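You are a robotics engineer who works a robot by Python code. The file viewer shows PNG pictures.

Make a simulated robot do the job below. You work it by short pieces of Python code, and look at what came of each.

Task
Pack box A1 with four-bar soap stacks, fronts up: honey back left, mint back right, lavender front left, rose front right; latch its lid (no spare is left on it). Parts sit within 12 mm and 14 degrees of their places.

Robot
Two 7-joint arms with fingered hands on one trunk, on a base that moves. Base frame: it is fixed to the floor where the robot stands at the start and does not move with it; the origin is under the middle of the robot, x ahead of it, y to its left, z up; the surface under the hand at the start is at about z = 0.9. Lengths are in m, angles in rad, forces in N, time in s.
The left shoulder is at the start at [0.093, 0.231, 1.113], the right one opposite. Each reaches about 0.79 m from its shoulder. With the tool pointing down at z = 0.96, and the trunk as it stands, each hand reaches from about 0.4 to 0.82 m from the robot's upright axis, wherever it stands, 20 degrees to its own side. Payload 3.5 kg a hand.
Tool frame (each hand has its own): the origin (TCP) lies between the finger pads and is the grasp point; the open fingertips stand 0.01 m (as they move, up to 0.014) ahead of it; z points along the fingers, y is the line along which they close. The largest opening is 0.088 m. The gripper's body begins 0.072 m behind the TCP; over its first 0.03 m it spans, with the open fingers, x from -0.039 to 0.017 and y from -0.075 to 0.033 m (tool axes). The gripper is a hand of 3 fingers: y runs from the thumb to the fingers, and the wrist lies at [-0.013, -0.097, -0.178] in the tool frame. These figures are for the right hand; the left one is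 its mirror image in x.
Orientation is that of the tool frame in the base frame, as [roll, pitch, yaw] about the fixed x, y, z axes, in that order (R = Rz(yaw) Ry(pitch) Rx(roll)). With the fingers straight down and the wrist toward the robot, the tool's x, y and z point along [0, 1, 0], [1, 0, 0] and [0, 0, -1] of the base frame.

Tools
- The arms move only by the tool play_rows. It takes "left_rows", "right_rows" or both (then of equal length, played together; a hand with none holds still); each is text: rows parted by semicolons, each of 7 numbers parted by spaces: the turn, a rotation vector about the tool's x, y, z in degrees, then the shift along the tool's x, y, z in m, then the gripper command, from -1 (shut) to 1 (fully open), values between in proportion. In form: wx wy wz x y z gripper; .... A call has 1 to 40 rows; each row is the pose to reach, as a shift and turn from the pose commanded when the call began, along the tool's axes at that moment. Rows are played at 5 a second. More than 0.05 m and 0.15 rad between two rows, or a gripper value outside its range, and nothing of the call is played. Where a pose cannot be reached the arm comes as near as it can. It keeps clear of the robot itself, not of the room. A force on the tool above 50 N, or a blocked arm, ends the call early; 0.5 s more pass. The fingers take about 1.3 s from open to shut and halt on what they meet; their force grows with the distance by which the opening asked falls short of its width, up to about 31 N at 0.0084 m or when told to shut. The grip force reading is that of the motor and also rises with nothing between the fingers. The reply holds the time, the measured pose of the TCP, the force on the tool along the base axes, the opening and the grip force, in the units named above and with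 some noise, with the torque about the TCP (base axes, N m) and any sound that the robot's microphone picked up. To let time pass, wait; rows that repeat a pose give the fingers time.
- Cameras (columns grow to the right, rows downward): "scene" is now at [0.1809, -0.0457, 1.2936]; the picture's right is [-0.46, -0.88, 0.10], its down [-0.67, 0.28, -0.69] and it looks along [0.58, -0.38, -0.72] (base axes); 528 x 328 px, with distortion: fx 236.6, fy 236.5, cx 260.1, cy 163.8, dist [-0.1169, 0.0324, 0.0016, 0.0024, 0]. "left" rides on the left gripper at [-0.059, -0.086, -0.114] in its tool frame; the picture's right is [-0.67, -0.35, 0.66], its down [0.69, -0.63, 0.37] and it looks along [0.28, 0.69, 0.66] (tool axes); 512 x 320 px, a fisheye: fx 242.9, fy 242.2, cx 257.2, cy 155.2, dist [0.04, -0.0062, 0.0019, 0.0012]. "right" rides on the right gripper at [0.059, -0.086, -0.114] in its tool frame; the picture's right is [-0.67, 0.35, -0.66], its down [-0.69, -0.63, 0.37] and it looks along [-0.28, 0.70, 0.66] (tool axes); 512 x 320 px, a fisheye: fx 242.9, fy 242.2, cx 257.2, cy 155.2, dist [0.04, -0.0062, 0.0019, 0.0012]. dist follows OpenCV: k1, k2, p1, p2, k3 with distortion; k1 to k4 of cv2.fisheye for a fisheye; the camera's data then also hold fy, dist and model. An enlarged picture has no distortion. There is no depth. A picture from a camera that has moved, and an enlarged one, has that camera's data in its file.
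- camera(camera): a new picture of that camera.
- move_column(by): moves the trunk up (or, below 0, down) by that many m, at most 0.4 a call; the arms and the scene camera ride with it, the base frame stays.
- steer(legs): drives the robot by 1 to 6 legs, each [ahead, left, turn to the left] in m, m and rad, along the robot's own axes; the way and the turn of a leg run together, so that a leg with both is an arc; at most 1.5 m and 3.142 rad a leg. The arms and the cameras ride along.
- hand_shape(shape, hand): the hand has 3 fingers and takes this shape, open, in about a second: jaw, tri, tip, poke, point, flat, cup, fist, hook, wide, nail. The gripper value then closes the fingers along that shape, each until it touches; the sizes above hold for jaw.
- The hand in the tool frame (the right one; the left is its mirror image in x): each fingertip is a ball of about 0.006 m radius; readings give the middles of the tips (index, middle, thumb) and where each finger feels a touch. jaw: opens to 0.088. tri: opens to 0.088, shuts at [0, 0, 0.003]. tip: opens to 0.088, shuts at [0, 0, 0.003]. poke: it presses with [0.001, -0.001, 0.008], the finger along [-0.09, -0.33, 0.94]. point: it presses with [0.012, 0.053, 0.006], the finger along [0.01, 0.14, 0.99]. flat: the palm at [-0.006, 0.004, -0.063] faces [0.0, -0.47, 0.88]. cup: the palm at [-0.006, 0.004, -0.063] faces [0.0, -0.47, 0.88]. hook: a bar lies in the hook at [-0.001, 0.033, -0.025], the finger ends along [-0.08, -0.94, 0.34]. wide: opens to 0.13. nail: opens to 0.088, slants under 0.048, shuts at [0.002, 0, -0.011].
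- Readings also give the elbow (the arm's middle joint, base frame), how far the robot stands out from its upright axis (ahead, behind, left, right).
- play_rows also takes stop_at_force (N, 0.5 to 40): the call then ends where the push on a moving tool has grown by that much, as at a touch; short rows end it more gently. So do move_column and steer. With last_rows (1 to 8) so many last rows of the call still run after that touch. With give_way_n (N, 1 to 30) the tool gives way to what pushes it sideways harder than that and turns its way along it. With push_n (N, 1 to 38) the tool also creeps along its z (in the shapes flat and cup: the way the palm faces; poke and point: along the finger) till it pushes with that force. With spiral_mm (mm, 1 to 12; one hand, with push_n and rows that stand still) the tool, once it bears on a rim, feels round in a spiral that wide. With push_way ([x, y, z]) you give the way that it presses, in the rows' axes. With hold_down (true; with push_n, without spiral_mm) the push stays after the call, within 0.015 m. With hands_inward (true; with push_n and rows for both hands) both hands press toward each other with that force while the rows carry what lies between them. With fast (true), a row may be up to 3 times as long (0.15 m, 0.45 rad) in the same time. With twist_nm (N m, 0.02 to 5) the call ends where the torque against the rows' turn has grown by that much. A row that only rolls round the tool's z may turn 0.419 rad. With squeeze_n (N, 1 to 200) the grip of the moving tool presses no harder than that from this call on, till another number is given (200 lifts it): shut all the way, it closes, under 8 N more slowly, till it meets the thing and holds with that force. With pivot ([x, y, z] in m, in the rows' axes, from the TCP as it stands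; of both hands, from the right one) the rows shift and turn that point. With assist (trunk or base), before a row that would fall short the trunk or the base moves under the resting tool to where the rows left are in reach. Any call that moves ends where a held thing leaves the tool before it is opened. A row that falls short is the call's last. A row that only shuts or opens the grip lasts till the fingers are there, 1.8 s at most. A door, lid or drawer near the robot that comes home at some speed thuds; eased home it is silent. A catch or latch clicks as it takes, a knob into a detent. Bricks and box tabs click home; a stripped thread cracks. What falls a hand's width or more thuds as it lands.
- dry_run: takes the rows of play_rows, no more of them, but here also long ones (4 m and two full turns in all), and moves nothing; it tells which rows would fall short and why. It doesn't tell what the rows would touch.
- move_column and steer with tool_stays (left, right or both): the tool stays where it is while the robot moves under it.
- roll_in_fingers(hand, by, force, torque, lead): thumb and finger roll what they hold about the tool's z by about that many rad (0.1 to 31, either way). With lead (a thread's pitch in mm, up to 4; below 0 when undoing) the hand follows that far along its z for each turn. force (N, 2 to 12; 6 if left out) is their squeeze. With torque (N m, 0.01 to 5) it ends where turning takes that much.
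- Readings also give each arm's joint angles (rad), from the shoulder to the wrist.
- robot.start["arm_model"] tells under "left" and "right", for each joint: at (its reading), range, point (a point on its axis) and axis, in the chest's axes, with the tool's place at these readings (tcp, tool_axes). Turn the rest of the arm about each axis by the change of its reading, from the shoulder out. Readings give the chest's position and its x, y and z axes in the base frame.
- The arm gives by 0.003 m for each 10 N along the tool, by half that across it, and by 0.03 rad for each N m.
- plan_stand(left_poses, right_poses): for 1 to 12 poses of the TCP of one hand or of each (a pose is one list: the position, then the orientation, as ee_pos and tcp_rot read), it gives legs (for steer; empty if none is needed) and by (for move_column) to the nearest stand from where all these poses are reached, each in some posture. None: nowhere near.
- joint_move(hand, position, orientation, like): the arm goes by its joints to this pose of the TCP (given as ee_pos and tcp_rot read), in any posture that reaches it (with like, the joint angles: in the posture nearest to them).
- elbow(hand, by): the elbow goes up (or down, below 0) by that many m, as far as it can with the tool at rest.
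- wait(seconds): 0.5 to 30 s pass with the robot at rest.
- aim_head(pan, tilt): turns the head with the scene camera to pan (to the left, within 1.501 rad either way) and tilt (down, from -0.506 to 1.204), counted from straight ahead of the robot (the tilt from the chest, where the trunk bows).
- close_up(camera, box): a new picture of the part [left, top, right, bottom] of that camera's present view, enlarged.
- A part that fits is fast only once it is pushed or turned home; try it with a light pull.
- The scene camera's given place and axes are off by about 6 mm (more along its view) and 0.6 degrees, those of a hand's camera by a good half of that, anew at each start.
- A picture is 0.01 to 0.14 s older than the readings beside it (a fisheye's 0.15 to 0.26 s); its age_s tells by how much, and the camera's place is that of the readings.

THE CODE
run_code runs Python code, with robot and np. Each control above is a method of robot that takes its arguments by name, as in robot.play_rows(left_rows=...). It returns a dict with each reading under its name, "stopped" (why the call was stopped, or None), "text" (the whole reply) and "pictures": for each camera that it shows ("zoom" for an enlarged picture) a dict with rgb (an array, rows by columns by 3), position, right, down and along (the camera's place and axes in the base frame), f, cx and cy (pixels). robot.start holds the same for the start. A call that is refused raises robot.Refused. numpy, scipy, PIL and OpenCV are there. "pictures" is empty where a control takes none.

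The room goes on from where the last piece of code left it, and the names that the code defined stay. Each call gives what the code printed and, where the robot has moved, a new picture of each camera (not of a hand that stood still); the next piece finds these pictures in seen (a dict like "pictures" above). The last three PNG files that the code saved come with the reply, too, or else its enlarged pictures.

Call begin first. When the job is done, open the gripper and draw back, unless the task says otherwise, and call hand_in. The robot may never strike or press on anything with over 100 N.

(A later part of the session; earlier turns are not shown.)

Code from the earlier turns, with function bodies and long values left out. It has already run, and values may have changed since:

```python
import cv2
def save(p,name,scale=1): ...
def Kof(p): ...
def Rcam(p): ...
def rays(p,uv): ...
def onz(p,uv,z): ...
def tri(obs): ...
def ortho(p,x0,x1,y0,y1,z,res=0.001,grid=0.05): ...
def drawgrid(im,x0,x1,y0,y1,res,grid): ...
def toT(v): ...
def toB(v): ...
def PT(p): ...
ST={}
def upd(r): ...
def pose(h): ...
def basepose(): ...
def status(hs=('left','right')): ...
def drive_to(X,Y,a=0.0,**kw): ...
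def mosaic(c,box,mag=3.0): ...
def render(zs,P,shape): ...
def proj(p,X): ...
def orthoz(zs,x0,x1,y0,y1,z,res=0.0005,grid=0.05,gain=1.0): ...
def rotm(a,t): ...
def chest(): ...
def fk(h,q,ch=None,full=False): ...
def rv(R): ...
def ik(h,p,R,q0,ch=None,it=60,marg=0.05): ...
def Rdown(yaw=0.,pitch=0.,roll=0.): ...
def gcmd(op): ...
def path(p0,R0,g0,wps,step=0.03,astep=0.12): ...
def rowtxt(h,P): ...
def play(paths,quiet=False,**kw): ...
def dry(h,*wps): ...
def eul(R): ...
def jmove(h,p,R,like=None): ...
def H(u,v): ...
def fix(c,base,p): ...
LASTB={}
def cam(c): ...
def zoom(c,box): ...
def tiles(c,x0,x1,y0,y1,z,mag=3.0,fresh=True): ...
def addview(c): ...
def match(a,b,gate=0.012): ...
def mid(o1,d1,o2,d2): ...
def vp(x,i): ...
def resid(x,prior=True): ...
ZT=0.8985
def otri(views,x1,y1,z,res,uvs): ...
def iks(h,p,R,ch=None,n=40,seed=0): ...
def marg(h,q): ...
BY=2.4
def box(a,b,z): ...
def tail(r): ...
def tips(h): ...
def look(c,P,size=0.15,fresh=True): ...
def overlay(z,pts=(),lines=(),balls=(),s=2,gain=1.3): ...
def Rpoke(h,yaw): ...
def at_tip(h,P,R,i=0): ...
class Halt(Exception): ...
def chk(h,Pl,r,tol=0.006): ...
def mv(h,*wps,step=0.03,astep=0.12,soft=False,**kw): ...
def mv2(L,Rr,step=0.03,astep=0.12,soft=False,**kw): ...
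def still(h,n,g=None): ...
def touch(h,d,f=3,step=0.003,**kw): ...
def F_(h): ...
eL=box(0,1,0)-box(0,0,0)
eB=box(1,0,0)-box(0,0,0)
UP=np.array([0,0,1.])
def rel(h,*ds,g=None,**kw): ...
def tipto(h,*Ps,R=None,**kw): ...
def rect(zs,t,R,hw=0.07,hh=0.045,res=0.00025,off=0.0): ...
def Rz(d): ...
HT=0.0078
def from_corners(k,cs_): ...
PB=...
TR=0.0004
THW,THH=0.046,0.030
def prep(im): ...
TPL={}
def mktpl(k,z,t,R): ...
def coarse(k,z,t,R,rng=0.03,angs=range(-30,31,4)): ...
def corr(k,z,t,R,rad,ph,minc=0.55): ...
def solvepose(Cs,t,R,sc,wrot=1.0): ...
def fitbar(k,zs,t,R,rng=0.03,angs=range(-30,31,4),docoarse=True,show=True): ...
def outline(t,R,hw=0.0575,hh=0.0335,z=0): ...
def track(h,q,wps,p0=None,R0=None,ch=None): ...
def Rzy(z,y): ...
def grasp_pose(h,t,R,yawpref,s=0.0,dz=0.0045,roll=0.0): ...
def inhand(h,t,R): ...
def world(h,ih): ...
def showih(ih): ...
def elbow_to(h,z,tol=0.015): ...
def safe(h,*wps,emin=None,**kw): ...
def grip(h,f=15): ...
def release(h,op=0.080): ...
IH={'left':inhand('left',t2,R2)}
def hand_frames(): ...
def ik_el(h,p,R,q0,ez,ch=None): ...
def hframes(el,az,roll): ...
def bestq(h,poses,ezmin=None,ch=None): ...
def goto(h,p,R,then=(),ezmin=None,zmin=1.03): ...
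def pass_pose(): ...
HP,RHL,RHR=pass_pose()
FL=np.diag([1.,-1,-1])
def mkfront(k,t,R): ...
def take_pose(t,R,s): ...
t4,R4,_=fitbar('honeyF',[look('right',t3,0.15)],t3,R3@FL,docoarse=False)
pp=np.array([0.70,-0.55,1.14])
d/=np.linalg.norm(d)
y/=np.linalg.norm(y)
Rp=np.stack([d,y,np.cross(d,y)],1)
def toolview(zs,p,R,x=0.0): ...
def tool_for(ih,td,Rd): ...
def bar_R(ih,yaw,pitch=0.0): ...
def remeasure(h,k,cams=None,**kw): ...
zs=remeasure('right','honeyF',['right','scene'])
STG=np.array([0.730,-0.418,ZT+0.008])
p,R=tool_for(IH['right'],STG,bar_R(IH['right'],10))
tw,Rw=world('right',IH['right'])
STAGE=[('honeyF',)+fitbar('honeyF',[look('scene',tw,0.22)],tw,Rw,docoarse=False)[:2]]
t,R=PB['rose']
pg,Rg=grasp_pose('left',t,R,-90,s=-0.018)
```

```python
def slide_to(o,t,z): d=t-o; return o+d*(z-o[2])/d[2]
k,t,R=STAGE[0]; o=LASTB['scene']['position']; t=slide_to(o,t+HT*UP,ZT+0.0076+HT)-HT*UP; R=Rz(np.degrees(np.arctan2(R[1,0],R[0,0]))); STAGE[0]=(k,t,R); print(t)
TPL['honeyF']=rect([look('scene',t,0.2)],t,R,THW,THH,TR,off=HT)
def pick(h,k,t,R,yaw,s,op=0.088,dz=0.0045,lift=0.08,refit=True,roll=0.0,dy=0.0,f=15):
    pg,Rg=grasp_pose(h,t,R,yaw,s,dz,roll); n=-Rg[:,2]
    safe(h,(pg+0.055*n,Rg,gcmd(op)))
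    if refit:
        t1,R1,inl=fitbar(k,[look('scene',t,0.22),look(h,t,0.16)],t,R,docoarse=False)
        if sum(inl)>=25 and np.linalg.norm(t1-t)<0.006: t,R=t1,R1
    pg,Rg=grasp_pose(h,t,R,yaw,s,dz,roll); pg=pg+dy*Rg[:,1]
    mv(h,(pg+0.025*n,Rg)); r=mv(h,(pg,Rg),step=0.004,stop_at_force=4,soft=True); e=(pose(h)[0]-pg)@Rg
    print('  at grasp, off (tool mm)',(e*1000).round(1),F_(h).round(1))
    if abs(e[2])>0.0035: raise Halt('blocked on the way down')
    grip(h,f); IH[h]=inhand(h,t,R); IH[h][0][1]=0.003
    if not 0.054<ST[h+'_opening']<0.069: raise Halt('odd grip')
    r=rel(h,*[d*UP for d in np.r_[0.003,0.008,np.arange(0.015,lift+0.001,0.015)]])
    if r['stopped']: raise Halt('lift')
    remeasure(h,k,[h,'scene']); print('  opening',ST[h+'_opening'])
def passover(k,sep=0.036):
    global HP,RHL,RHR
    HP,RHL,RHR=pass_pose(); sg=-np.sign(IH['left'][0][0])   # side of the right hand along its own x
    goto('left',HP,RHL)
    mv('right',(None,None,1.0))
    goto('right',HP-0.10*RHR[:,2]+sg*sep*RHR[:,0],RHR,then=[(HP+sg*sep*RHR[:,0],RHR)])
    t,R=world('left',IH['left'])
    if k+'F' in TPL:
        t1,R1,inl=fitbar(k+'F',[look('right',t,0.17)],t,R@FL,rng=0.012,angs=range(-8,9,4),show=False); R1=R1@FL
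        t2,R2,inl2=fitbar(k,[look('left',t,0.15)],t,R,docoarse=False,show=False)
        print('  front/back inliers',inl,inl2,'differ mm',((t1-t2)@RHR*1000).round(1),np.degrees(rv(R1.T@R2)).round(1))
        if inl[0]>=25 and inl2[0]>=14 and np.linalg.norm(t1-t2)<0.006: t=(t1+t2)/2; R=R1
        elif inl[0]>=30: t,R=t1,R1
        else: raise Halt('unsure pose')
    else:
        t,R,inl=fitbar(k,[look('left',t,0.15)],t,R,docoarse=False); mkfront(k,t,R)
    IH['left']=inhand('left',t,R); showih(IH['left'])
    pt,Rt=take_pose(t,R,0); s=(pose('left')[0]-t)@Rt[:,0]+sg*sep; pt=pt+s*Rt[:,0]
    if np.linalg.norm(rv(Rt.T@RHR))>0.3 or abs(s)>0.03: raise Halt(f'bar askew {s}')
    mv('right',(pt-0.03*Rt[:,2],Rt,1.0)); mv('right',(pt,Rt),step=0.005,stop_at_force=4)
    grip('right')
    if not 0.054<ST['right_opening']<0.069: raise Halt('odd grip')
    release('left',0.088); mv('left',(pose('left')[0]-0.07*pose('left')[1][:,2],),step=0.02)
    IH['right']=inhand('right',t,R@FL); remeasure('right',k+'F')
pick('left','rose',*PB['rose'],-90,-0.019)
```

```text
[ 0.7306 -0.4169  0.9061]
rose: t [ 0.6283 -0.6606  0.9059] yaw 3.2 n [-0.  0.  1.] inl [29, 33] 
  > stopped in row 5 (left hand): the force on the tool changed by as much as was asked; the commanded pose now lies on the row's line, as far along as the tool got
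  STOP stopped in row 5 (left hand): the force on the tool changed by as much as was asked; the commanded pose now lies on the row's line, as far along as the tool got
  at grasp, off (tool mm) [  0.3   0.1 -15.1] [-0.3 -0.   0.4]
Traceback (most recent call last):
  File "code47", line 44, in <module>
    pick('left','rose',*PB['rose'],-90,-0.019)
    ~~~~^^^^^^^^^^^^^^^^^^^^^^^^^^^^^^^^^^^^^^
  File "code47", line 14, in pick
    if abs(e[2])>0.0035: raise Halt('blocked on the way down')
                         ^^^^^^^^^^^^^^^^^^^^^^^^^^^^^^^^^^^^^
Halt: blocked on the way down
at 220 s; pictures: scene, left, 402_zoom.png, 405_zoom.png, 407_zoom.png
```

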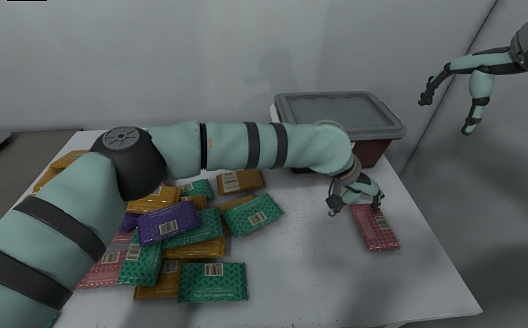

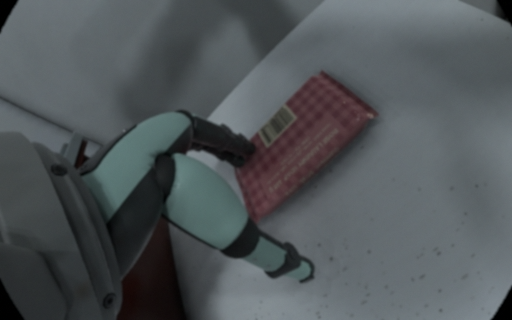

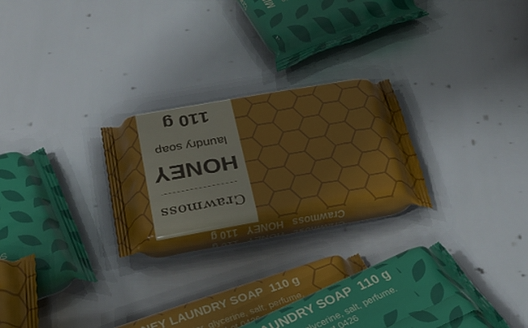

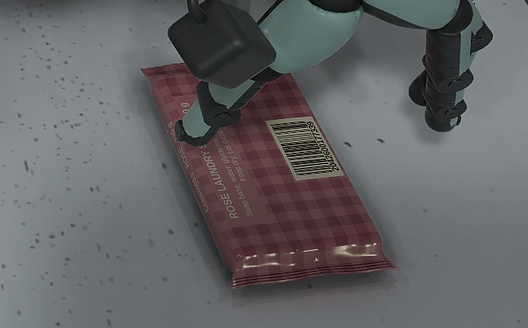

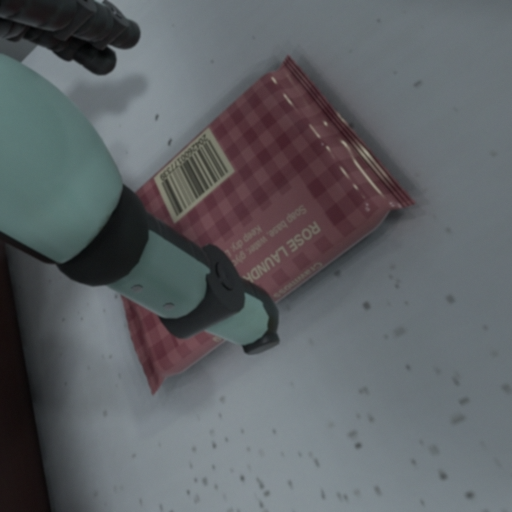

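```python
status(); print(ST['text'])
rel('left',0.01*UP,0.03*UP,0.05*UP); status(['left'])
P=np.array([0.575,-0.70,0.906]); zs=[look('scene',P,0.26),look('left',P,0.2)]
PB['rose']=fitbar('rose',zs,P,Rz(0))[:2]
```

```text
left p [ 0.6096 -0.6616  0.9254] x [ 1.    0.06 -0.  ] y [ 0.06 -1.    0.  ] z [ 0. -0. -1.] F [-0.3 -0.   0.4] op 0.0807 gf 0.0 elb [ 0.534 -0.287  1.153] q [ 1.8   0.19 -1.47  1.18  2.   -0.88  0.06]
right p [ 0.6203 -0.7516  1.1596] x [-0.17  0.99  0.  ] y [0.99 0.17 0.  ] z [ 0.  0. -1.] F [-0.2 -0.1  0. ] op 0.0733 gf 0.1 elb [ 0.347 -0.934  1.174] q [ 1.2   1.45 -0.32  1.93  2.17 -1.96  1.19]
base [ 0.1587 -0.4244 -0.0595] chest [ 0.1777 -0.4239  1.1342] out [0.546, 0.251, 0.305, 0.577] trunk [-0.211, 0.243] t 220.2 stopped stopped in row 5 (left hand): the force on the tool changed by as much as was asked; the commanded pose now lies on the row's line, as far along as the tool got
time_s: 220.2
left_ee_pos: [0.5183, -0.7353, 0.9254]
left_tcp_rot: [3.138, 0.0, -0.073]
left_contact_force: [-0.3, 0.0, 0.4]
left_wrist_torque: [-0.02, -0.01, -0.01]
left_opening: 0.0807
left_grasp_force: 0.0
left_shape: jaw
left_fingertips: [[-0.0047, 0.0492, 0.0019], [0.0088, 0.0496, 0.0028], [-0.0001, -0.0503, 0.0008]]
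left_touch: [-, [0.0067, 0.0523, 0.0098], -]
left_joint angles: [1.799, 0.192, -1.466, 1.182, 2.004, -0.878, 0.063]
left_elbow: [0.4921, -0.3536, 1.1529]
right_ee_pos: [0.5172, -0.8259, 1.1596]
right_tcp_rot: [3.141, -0.001, 1.612]
right_contact_force: [-0.2, -0.1, 0.0]
right_wrist_torque: [0.03, -0.03, 0.0]
right_opening: 0.0733
right_grasp_force: 0.1
right_shape: jaw
right_fingertips: [[0.005, 0.0448, 0.0034], [-0.0092, 0.0433, 0.0034], [0.0005, -0.0438, 0.0022]]
right_joint angles: [1.204, 1.45, -0.316, 1.932, 2.169, -1.965, 1.187]
right_elbow: [0.2226, -0.9709, 1.1745]
left joints allow a turn about the tool's z of: [0.698, -0.698]
trunk travel left (down, up): [-0.211, 0.243]
robot x, y, heading: [0.1021, -0.4414, -0.19]
stands out: [0.546, 0.251, 0.305, 0.577]
chest position: [0.121, -0.4434, 1.1342]
chest axes: [[0.97, -0.183, -0.16], [0.1857, 0.9826, 0.0021], [0.1568, -0.0317, 0.9871]]
head pan, tilt: [-0.002, 0.6]
stopped in row 5 (left hand): the force on the tool changed by as much as was asked; the commanded pose now lies on the row's line, as far along as the tool got
left p [ 0.6108 -0.661   0.9757] x [1.   0.06 0.  ] y [ 0.06 -1.   -0.  ] z [ 0.  0. -1.] F [-0.3 -0.2 -0.4] op 0.0806 gf 0.1 elb [ 0.537 -0.286  1.181] q [ 1.87  0.23 -1.41  1.2   2.08 -0.97  0.1 ]
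base [ 0.1587 -0.4244 -0.0595] chest [ 0.1773 -0.4237  1.1343] out [0.545, 0.251, 0.304, 0.577] trunk [-0.211, 0.243] t 223.3 stopped None
rose: t [ 0.5806 -0.6988  0.9069] yaw 2.3 n [ 0. -0.  1.] inl [54, 54] [0.88, 0.88]
at 224 s; pictures: scene, left, 413_zoom.png, 415_zoom.png
```

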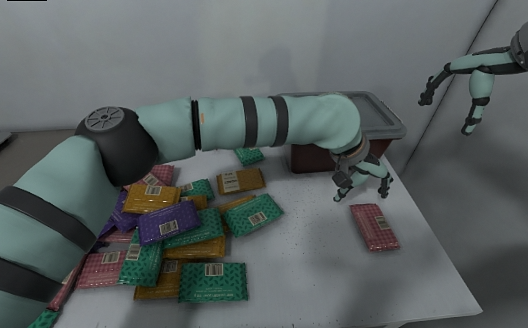

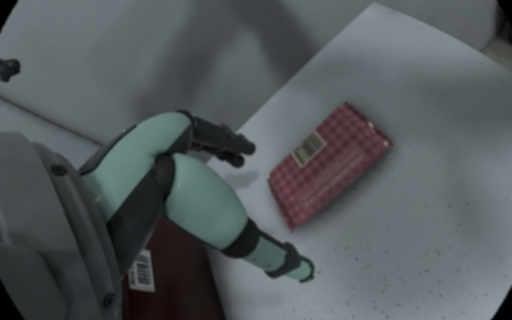

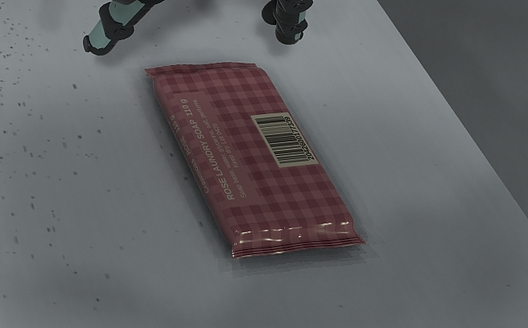

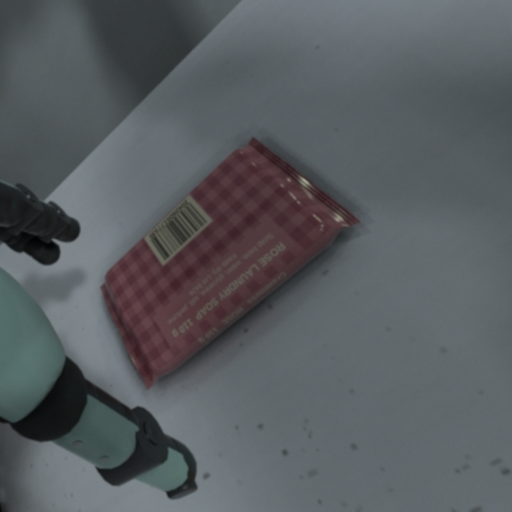

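```python
def pick(h,k,t,R,yaw,s,op=0.088,dz=0.0045,lift=0.08,roll=0.0,dy=0.0,f=15,cams=None):
    pg,Rg=grasp_pose(h,t,R,yaw,s,dz,roll); n=-Rg[:,2]
    safe(h,(pg+0.055*n,Rg,gcmd(op)))
    mv(h,(pg+dy*Rg[:,1]+0.028*n,Rg),step=0.014)
    t1,R1,inl=fitbar(k,[look(c,t,0.22 if c=='scene' else 0.16) for c in (cams or ['scene',h])],t,R,docoarse=False)
    if sum(inl)>=20 and np.linalg.norm(t1-t)<0.006: t,R=t1,R1
    else: raise Halt('bar not where expected')
    pg,Rg=grasp_pose(h,t,R,yaw,s,dz,roll); pg=pg+dy*Rg[:,1]
    r=mv(h,(pg+0.022*n,Rg),(pg,Rg),step=0.004,stop_at_force=4,soft=True,quiet=True); e=(pose(h)[0]-pg)@Rg
    print('  at grasp, off (tool mm)',(e*1000).round(1),F_(h).round(1),'stopped' if r['stopped'] else '',tail(r) if 'leant' in r['text'] else '')
    if abs(e[2])>0.0035: raise Halt('blocked on the way down')
    finish_pick(h,k,t,R,lift,f)
def finish_pick(h,k,t,R,lift=0.08,f=15):
    grip(h,f); IH[h]=inhand(h,t,R); IH[h][0][1]=0.003
    if not 0.054<ST[h+'_opening']<0.069: raise Halt('odd grip')
    r=rel(h,*[d*UP for d in np.r_[0.003,0.008,np.arange(0.015,lift+0.001,0.015)]])
    if r['stopped']: raise Halt('lift')
    remeasure(h,k,[h,'scene']); print('  opening',ST[h+'_opening'])
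pg,Rg=grasp_pose('left',*PB['rose'],-90,-0.019); print(dry('left',(pg+0.05*UP,Rg),(pg,)))
pick('left','rose',*PB['rose'],-90,-0.019)
```

```text
every row is in reach
left fingertips at the last pose, as now bent (base frame): [[0.456, -0.814, 0.909], [0.47, -0.817, 0.908], [0.47, -0.716, 0.91]]
rose: t [ 0.5812 -0.6995  0.9055] yaw 2.4 n [0. 0. 1.] inl [23, 29] 
  at grasp, off (tool mm) [-0.1  0.3  0.2] [-0.3  0.4  0.6]  
  grip 0.0606 14.8 [[-0.005, 0.0404, 0.0032], [0.009, 0.0412, 0.0031], [-0.0002, -0.0357, 0.0018]] [ 0.2 -0.7  0.1]
   inliers [22, 22]   in hand: t(mm) [18.4  1.6  4.4] u [ 0.998 -0.002  0.061] v [-0.002 -1.     0.004] n [ 0.061 -0.004 -0.998]
  opening 0.0597
at 235 s; pictures: scene, left, 423_zoom.png, 428_zoom.png, 430_zoom.png
```

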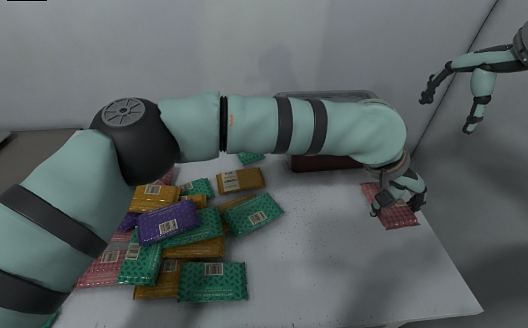

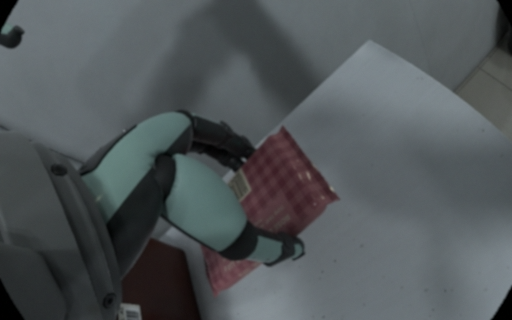

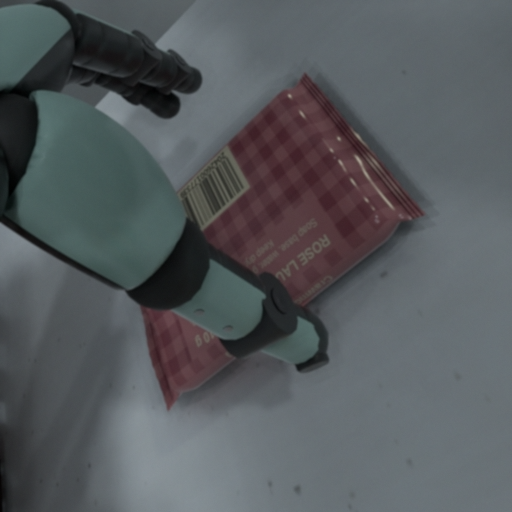

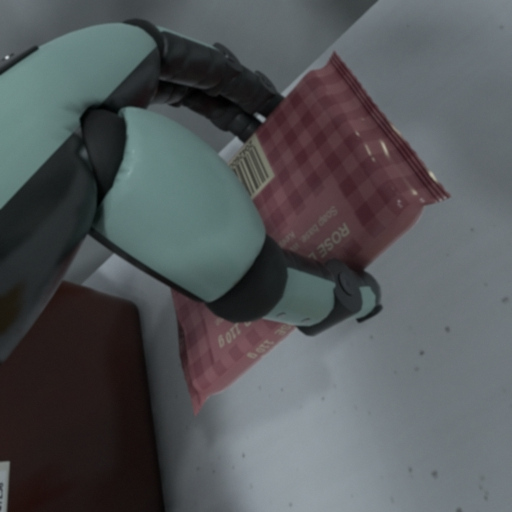

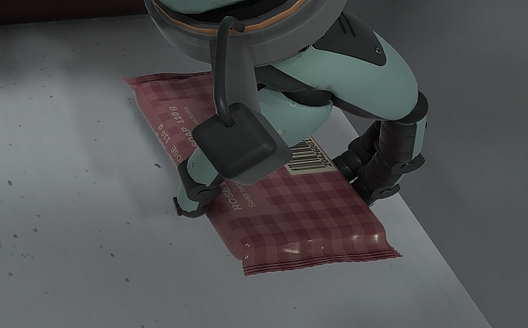

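```python
mv('left',([0.58,-0.62,1.07],),([0.60,-0.52,1.12],))
passover('rose')
goto('left',[0.62,-0.15,1.15],Rdown(-30))
k,t,R=STAGE[0]; td=t+0.0158*UP
p,R=tool_for(IH['right'],td,bar_R(IH['right'],10))
goto('right',p+0.16*UP,R,then=[(p,R)],ezmin=1.08); mv('right',(p+0.04*UP,R))
remeasure('right','roseF',['right','scene'])
p,R=tool_for(IH['right'],td,bar_R(IH['right'],10))
mv('right',(p+0.012*UP,R)); mv('right',(p-0.002*UP,R),step=0.003,stop_at_force=3,soft=True,quiet=True); print(pose('right')[0]-p)
tw,Rw=world('right',IH['right'])
release('right',0.075); rel('right',0.01*UP,0.03*UP,0.06*UP,0.10*UP,0.14*UP,0.17*UP)
goto('right',[0.66,-0.68,1.14],Rdown(5))
z=look('scene',tw,0.2); t,R,_=fitbar('roseF',[z,look('left',tw,0.18)],tw,Rw,docoarse=False); print(tw)
STAGE.append(('roseF',t,R)); TPL['roseF']=rect([z],t,R,THW,THH,TR,off=HT); save(z,'a0.png')
```

```text
rose: t [ 0.6974 -0.4604  1.1511] yaw -178.1 n [ 0.02  1.   -0.04] inl [18] 
   in hand: t(mm) [22.   2.2  4.1] u [0.998 0.012 0.055] v [ 0.011 -1.     0.01 ] n [ 0.055 -0.01  -0.998]
  grip 0.0648 14.7 [[0.0053, 0.0394, 0.0041], [-0.0084, 0.0388, 0.003], [0.0001, -0.0373, 0.0028]] [-0.6  0.5  0. ]
   inliers [37]   in hand: t(mm) [13.7  1.6  4.8] u [-1.     0.003 -0.   ] v [ 0.003  1.    -0.006] n [ 0.    -0.006 -1.   ]
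   inliers [37, 32]   in hand: t(mm) [13.7  0.6  5.6] u [-0.999  0.002 -0.053] v [0.001 1.    0.005] n [ 0.053  0.005 -0.999]
[-0.0011 -0.0002  0.0022]
roseF: t [ 0.7268 -0.4167  0.9268] yaw -80.2 n [0.01 0.   1.  ] inl [27, 0] 
[ 0.7295 -0.4171  0.9241]
at 265 s; pictures: scene, right, left, a0.png
```

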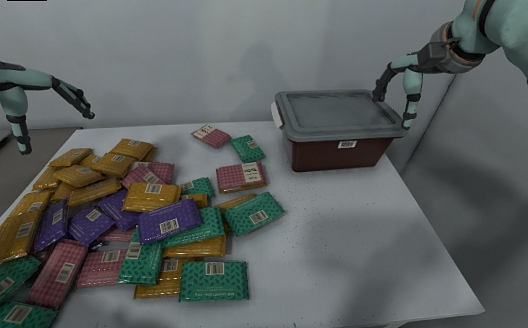

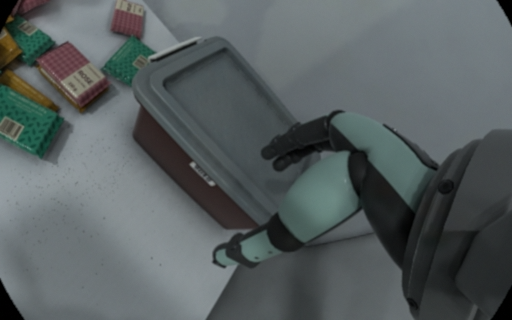

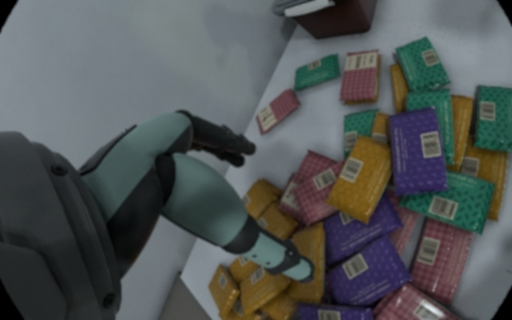

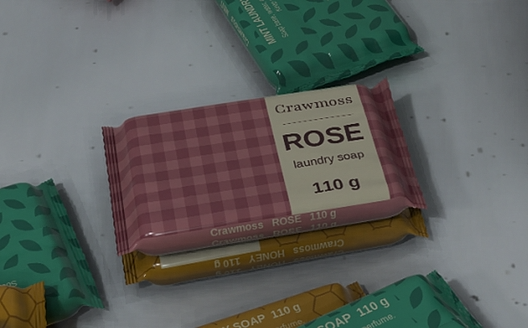

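```python
k,t,R=STAGE[1]; t=slide_to(z['position'],t+HT*UP,ZT+0.031)-HT*UP; R=Rz(np.degrees(np.arctan2(R[1,0],R[0,0]))); STAGE[1]=(k,t,R); print(t)
TPL['roseF']=rect([z],t,R,THW,THH,TR,off=HT)
def rrect(ha,hb,r,z,n=6):
    P=[]
    for (sa,sb,a0) in[(1,1,0),(-1,1,90),(-1,-1,180),(1,-1,270)]:
        for a in np.radians(np.linspace(a0,a0+90,n)): P.append(box(sa*(ha-r)+r*np.cos(a),sb*(hb-r)+r*np.sin(a),z))
    return np.array(P+P[:1])
mv('right',([0.66,-0.66,1.08],Rdown(2,-10)))
Ls=[rrect(0.112,0.147,0.028,1.036),rrect(0.112,0.147,0.028,1.025),rrect(0.085,0.120,0.008,1.045),rrect(0.098,0.133,0.016,1.045)]
save(overlay(look('scene',box(-0.09,0.08,1.03),0.17),lines=Ls),'a0.png')
save(overlay(look('right',box(-0.09,0.09,1.03),0.13),lines=Ls),'a1.png')
```

```text
[ 0.7319 -0.4165  0.9217]
at 267 s; pictures: scene, right, a0.png, a1.png
```

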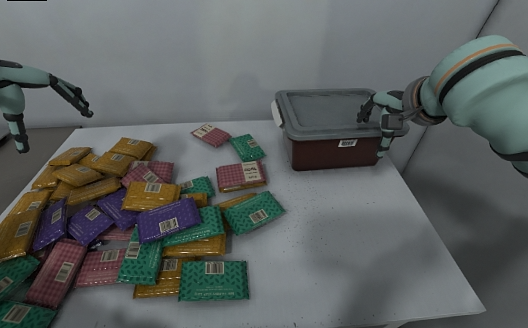

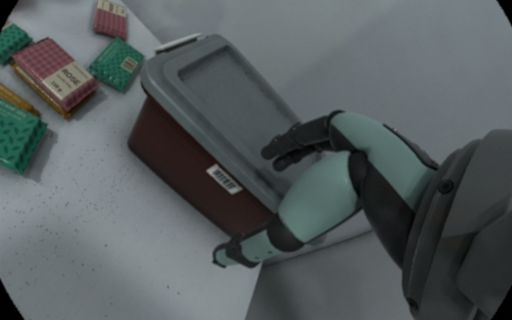

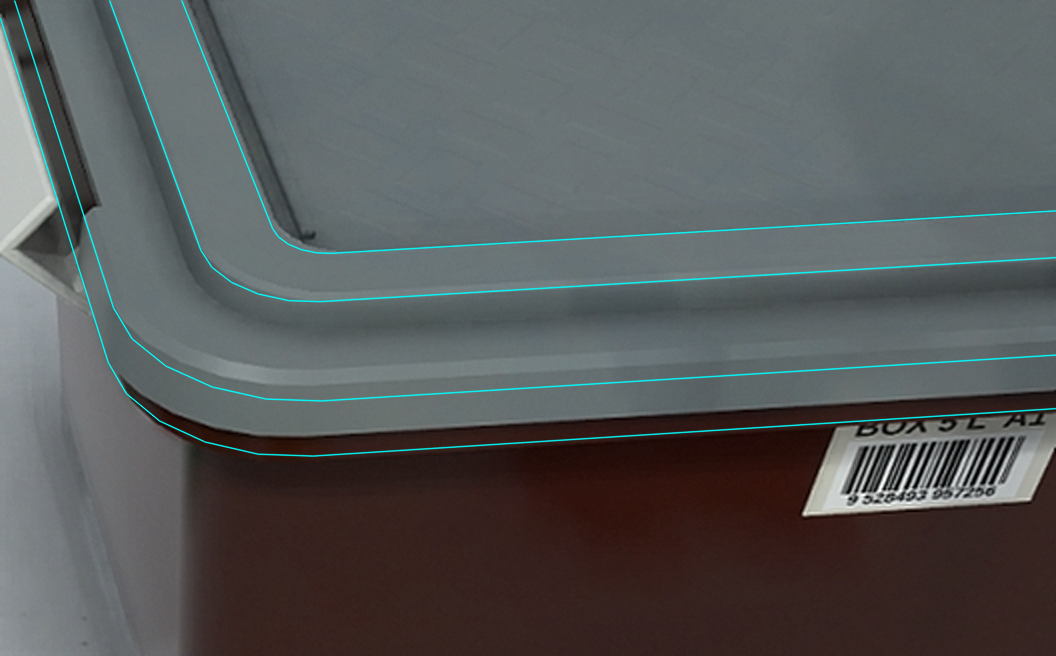

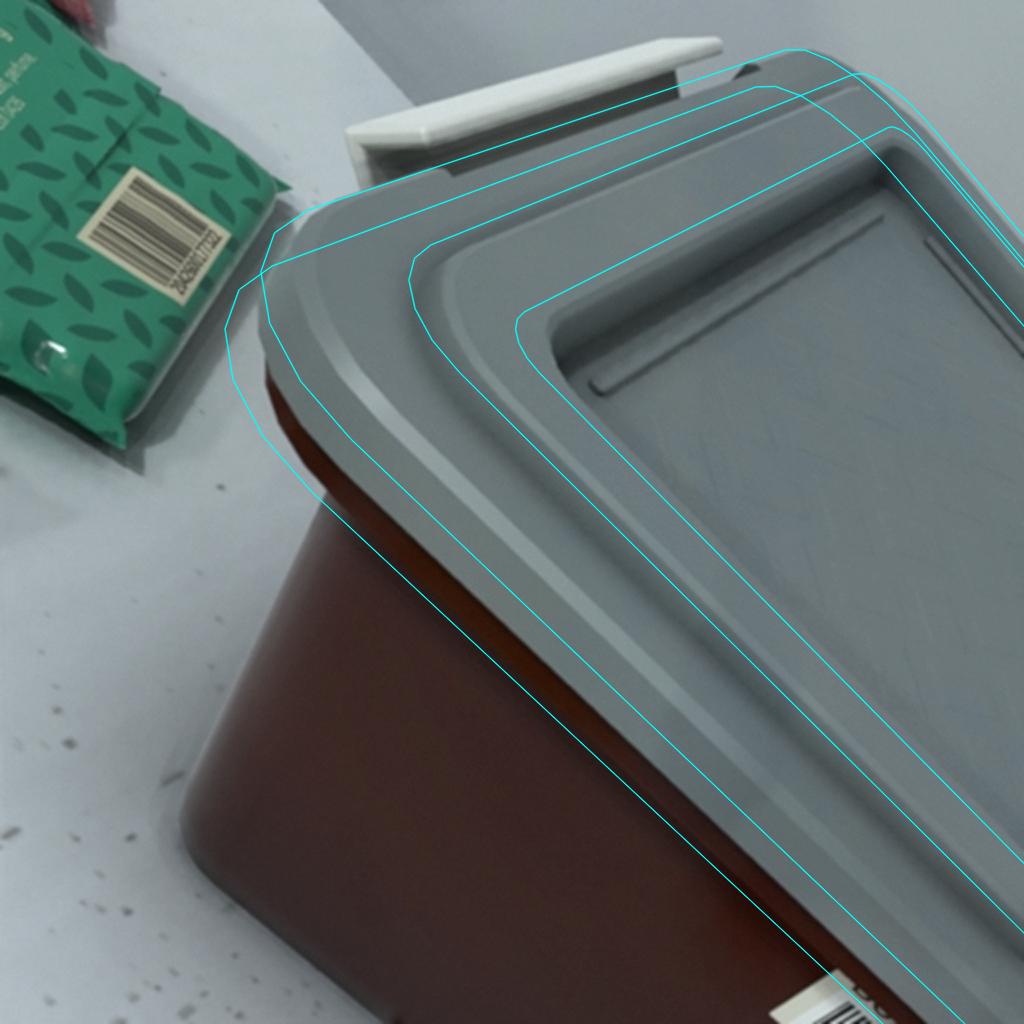

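```python
zS=look('scene',box(-0.09,0.08,1.03),0.17); zR=look('right',box(-0.09,0.09,1.03),0.13)
def inbox(P): P=np.array(P,float); d=P-box(0,0,0); return np.array([d@eB,d@eL,P[2]])
def edge2(obs,axis=0):
    A=[];b=[]
    for z,uv in obs:
        o=inbox(z['position']); d=inbox(z['position']+rays(z,H(*uv))[0])-o; n=np.array([-d[2],d[axis]]); n/=np.linalg.norm(n); A.append(n); b.append(n@o[[axis,2]])
    return np.linalg.lstsq(np.array(A),np.array(b),rcond=None)[0]
for k,a,b in[('recess top',(700,230),(800,608)),('ring outer',(700,275),(600,492)),('skirt top',(700,361),(600,628)),('skirt bottom',(700,413),(600,712))]: print(k,edge2([(zS,a),(zR,b)]))
print(tri([(zS,H(310,236)),(zR,H(598,387))]))
save(overlay(zS,pts=[]),'a0.png',0.5);save(overlay(zR),'a1.png',0.5)
```

```text
recess top [-0.1863  1.1164]
ring outer [-0.6557  1.4503]
skirt top [-0.0428  0.9857]
skirt bottom [-0.0737  0.998 ]
(array([ 0.7659, -0.5579,  1.0342]), [0.0012, 0.0012])
at 267 s; pictures: a0.png, a1.png
```

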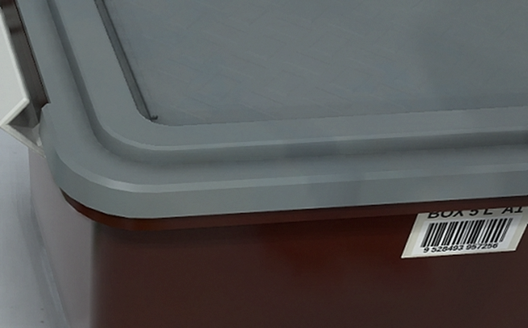

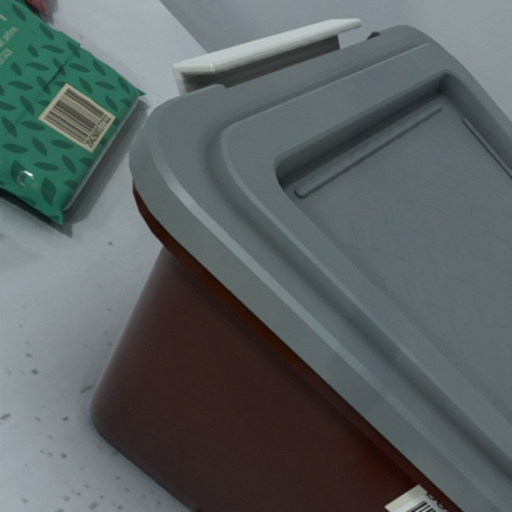

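```python
mv('right',([0.70,-0.66,1.12],),(box(-0.01,0.0,1.11),Rdown(2,0)))
zR=look('right',box(-0.09,0.09,1.03),0.12); print(inbox(zR['position']))
save(overlay(zR,lines=Ls),'a1.png')
```

```text
[-0.1049  0.061   1.2212]
at 269 s; pictures: scene, right, a1.png
```

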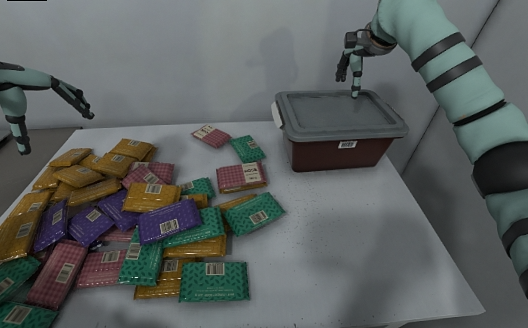

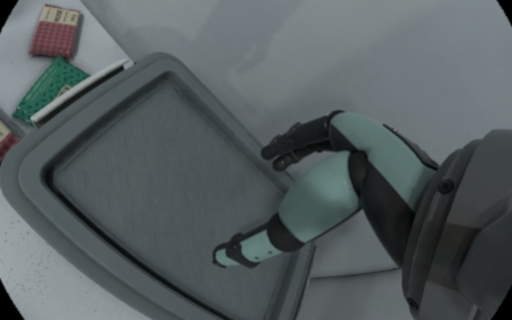

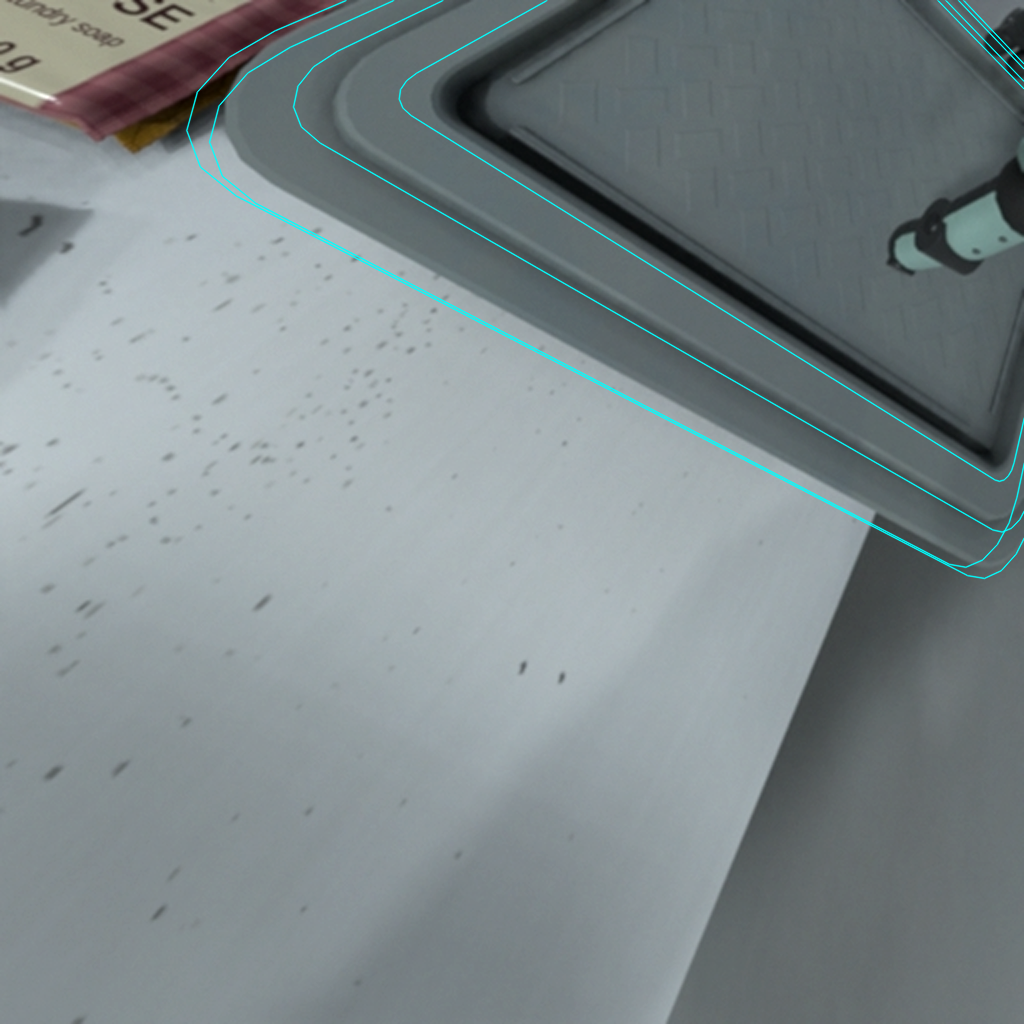

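```python
RL=Rdown(BY,-10); pl=box(-0.096,0.002,1.0356)-0.003*RL[:,2]
mv('right',(pl+0.05*UP,RL,gcmd(0.046)),(pl+0.018*UP,RL))
mv('right',(pl-0.004*UP,RL),step=0.003,stop_at_force=3,soft=True); print(pose('right')[0]-pl,[inbox(x) for x in tips('right')])
rel('right',0.001*UP,0.001*UP)
r=grip('right',20); print([inbox(x) for x in tips('right')],[l for l in r['text'].split('\n') if 'touch' in l])
LIDG=pose('right')
for d in (0.003,0.004,0.005):
    r=rel('right',d*UP,d*UP,d*UP); print(pose('right')[0][2],F_('right'),toT(ST['right_wrist_torque']),ST['right_opening'])
save(overlay(look('scene',box(-0.03,0.0,1.0),0.42)),'a0.png')
```

```text
> stopped in row 8 (right hand): the force on the tool changed by as much as was asked; the commanded pose now lies on the row's line, as far along as the tool got
  STOP stopped in row 8 (right hand): the force on the tool changed by as much as was asked; the commanded pose now lies on the row's line, as far along as the tool got
[-0.0007 -0.0011  0.0011] [array([-0.0682,  0.0053,  1.0415]), array([-0.0679, -0.0072,  1.0421]), array([-0.1255,  0.0007,  1.0324])]
  grip 0.0244 19.8 [[0.0049, 0.0195, 0.0034], [-0.0088, 0.0202, 0.004], [-0.0005, -0.016, 0.001]] [-0.4 -0.3  1.8]
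[array([-0.0772,  0.0069,  1.041 ]), array([-0.0764, -0.0068,  1.0405]), array([-0.1125,  0.0014,  1.0371])] ['right_touch: [[0.0047, 0.0157, 0.0041], [-0.009, 0.0159, 0.0038], [-0.0005, -0.012, 0.0028]]']
1.0415999999999999 [0.1593 0.3235 0.    ] [-0.0319 -0.0647  0.01  ] 0.0233
1.0453999999999999 [-0.1301  0.9915 -0.5   ] [-0.0125  0.0185  0.01  ] 0.0235
1.0513999999999997 [-0.5348  0.2324 -0.9   ] [0.0366 0.1057 0.04  ] 0.0235
at 277 s; pictures: scene, right, a0.png
```

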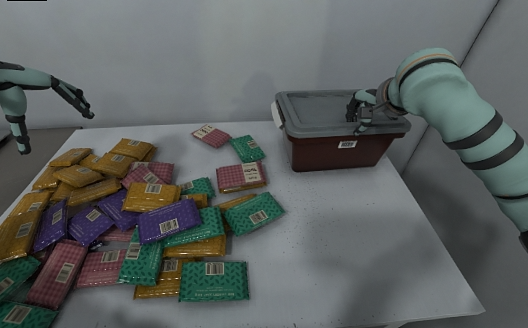

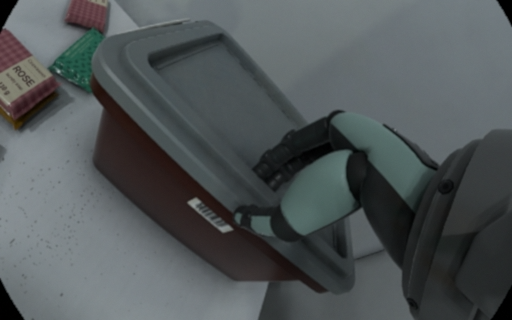

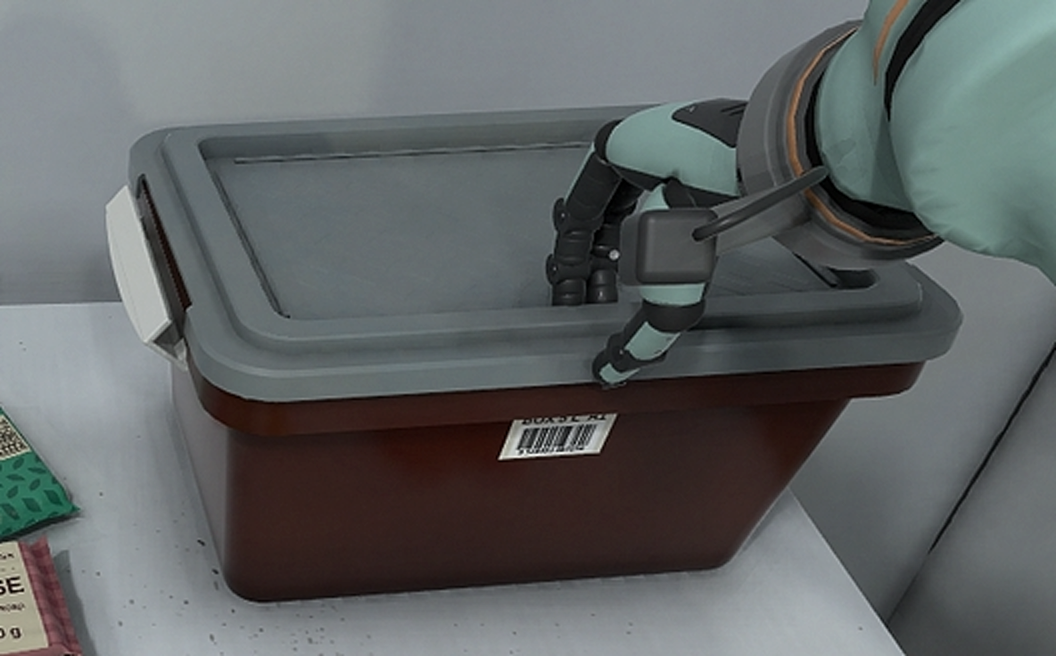

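```python
for d in (0.008,0.010):
    r=rel('right',d/2*UP,d*UP,d*UP,d*UP); print(pose('right')[0][2],F_('right'),toT(ST['right_wrist_torque']),ST['right_opening'],ST['right_fingertips'])
save(overlay(look('scene',box(-0.03,0.0,1.0),0.42)),'a0.png')
save(overlay(look('left',box(0.0,0.1,1.03),0.25)),'a1.png',0.7)
```

```text
1.0591999999999997 [-0.5137  0.8403 -0.8   ] [ 0.0055  0.1117 -0.01  ] 0.0235 [[0.0049, 0.0195, 0.0034], [-0.0106, 0.019, 0.0025], [-0.0001, -0.0153, 0.0019]]
1.0691999999999997 [ 0.2894 -0.668  -1.2   ] [-0.0005  0.0806 -0.01  ] 0.0235 [[0.0049, 0.0195, 0.0034], [-0.0106, 0.019, 0.0025], [-0.0001, -0.0153, 0.0019]]
at 278 s; pictures: scene, right, a0.png, a1.png
```

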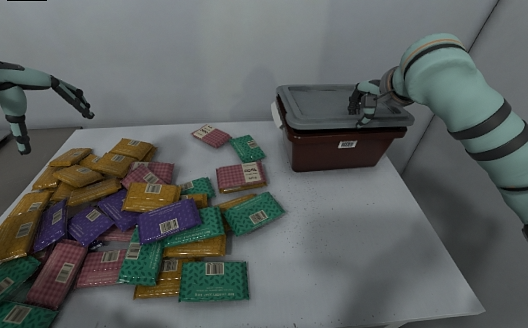

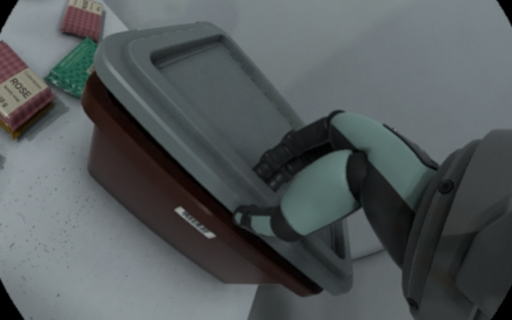

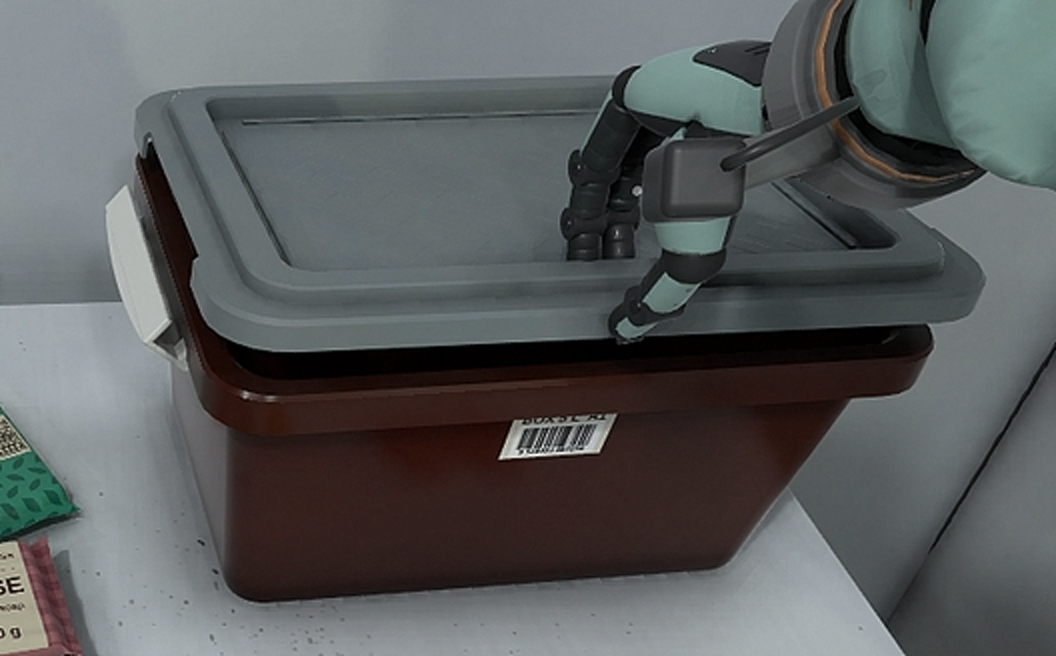

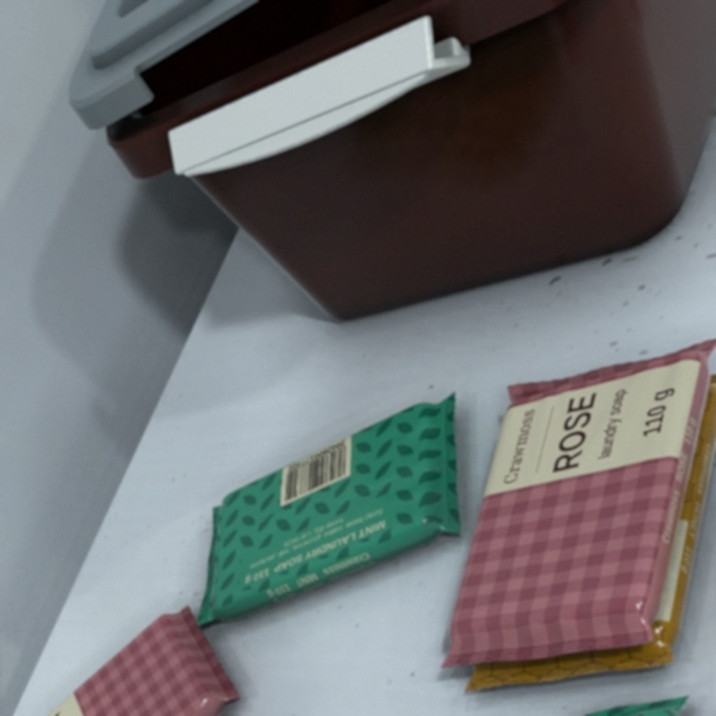

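```python
p,R=pose('right'); R2=Rdown(BY,-12)
mv('right',(p+0.025*UP,R2),step=0.008)
drive_to(-0.05,-0.42,-0.06); status()
tgt=np.array([0.449,-0.668,LIDG[0][2]-0.1285])
print(dry('right',([tgt[0],tgt[1],1.09],),(tgt,)))
safe('right',([tgt[0],tgt[1],1.09],),(tgt+0.035*UP,),step=0.015,emin=0.98)
upd(robot.aim_head(pan=-0.2,tilt=0.65)); status(['right'])
save(overlay(look('scene',[0.6,-0.66,0.95],0.6)),'a0.png')
```

```text
left p [ 0.4084 -0.1468  1.1507] x [0.5  0.87 0.  ] y [ 0.87 -0.5   0.  ] z [ 0.  0. -1.] F [ 0.2 -0.9 -0.7] op 0.0878 gf 0.0 elb [0.169 0.085 1.163] q [ 1.03  1.5  -0.13  2.    2.3  -1.89  0.95]
right p [ 0.5245 -0.6642  1.0974] x [-0.04  1.   -0.  ] y [0.98 0.04 0.21] z [ 0.21  0.01 -0.98] F [ 0.3  0.1 -0.6] op 0.0234 gf 20.3 elb [ 0.23  -0.863  1.094] q [ 1.21  0.98 -0.43  1.86  1.49 -1.89  1.33]
base [-0.0537 -0.4214 -0.0555] chest [-0.0326 -0.418   1.1308] out [0.636, 0.246, 0.586, 0.505] trunk [-0.208, 0.246] t 281.6 stopped None
every row is in reach
right fingertips at the last pose, as now bent (base frame): [[0.38, -0.716, 0.911], [0.379, -0.73, 0.912], [0.346, -0.718, 0.905]]
right p [ 0.4485 -0.6655  0.9475] x [-0.04  1.   -0.  ] y [0.98 0.04 0.21] z [ 0.21  0.01 -0.98] F [-0.6  0.  -1.5] op 0.0234 gf 20.4 elb [ 0.147 -0.896  1.007] q [ 0.72  1.03 -0.43  2.23  1.14 -1.69  1.4 ]
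base [-0.0535 -0.4214 -0.0555] chest [-0.0304 -0.4181  1.1297] out [0.561, 0.246, 0.586, 0.542] trunk [-0.208, 0.246] t 286.9 stopped None
at 287 s; pictures: scene, right, left, a0.png
```

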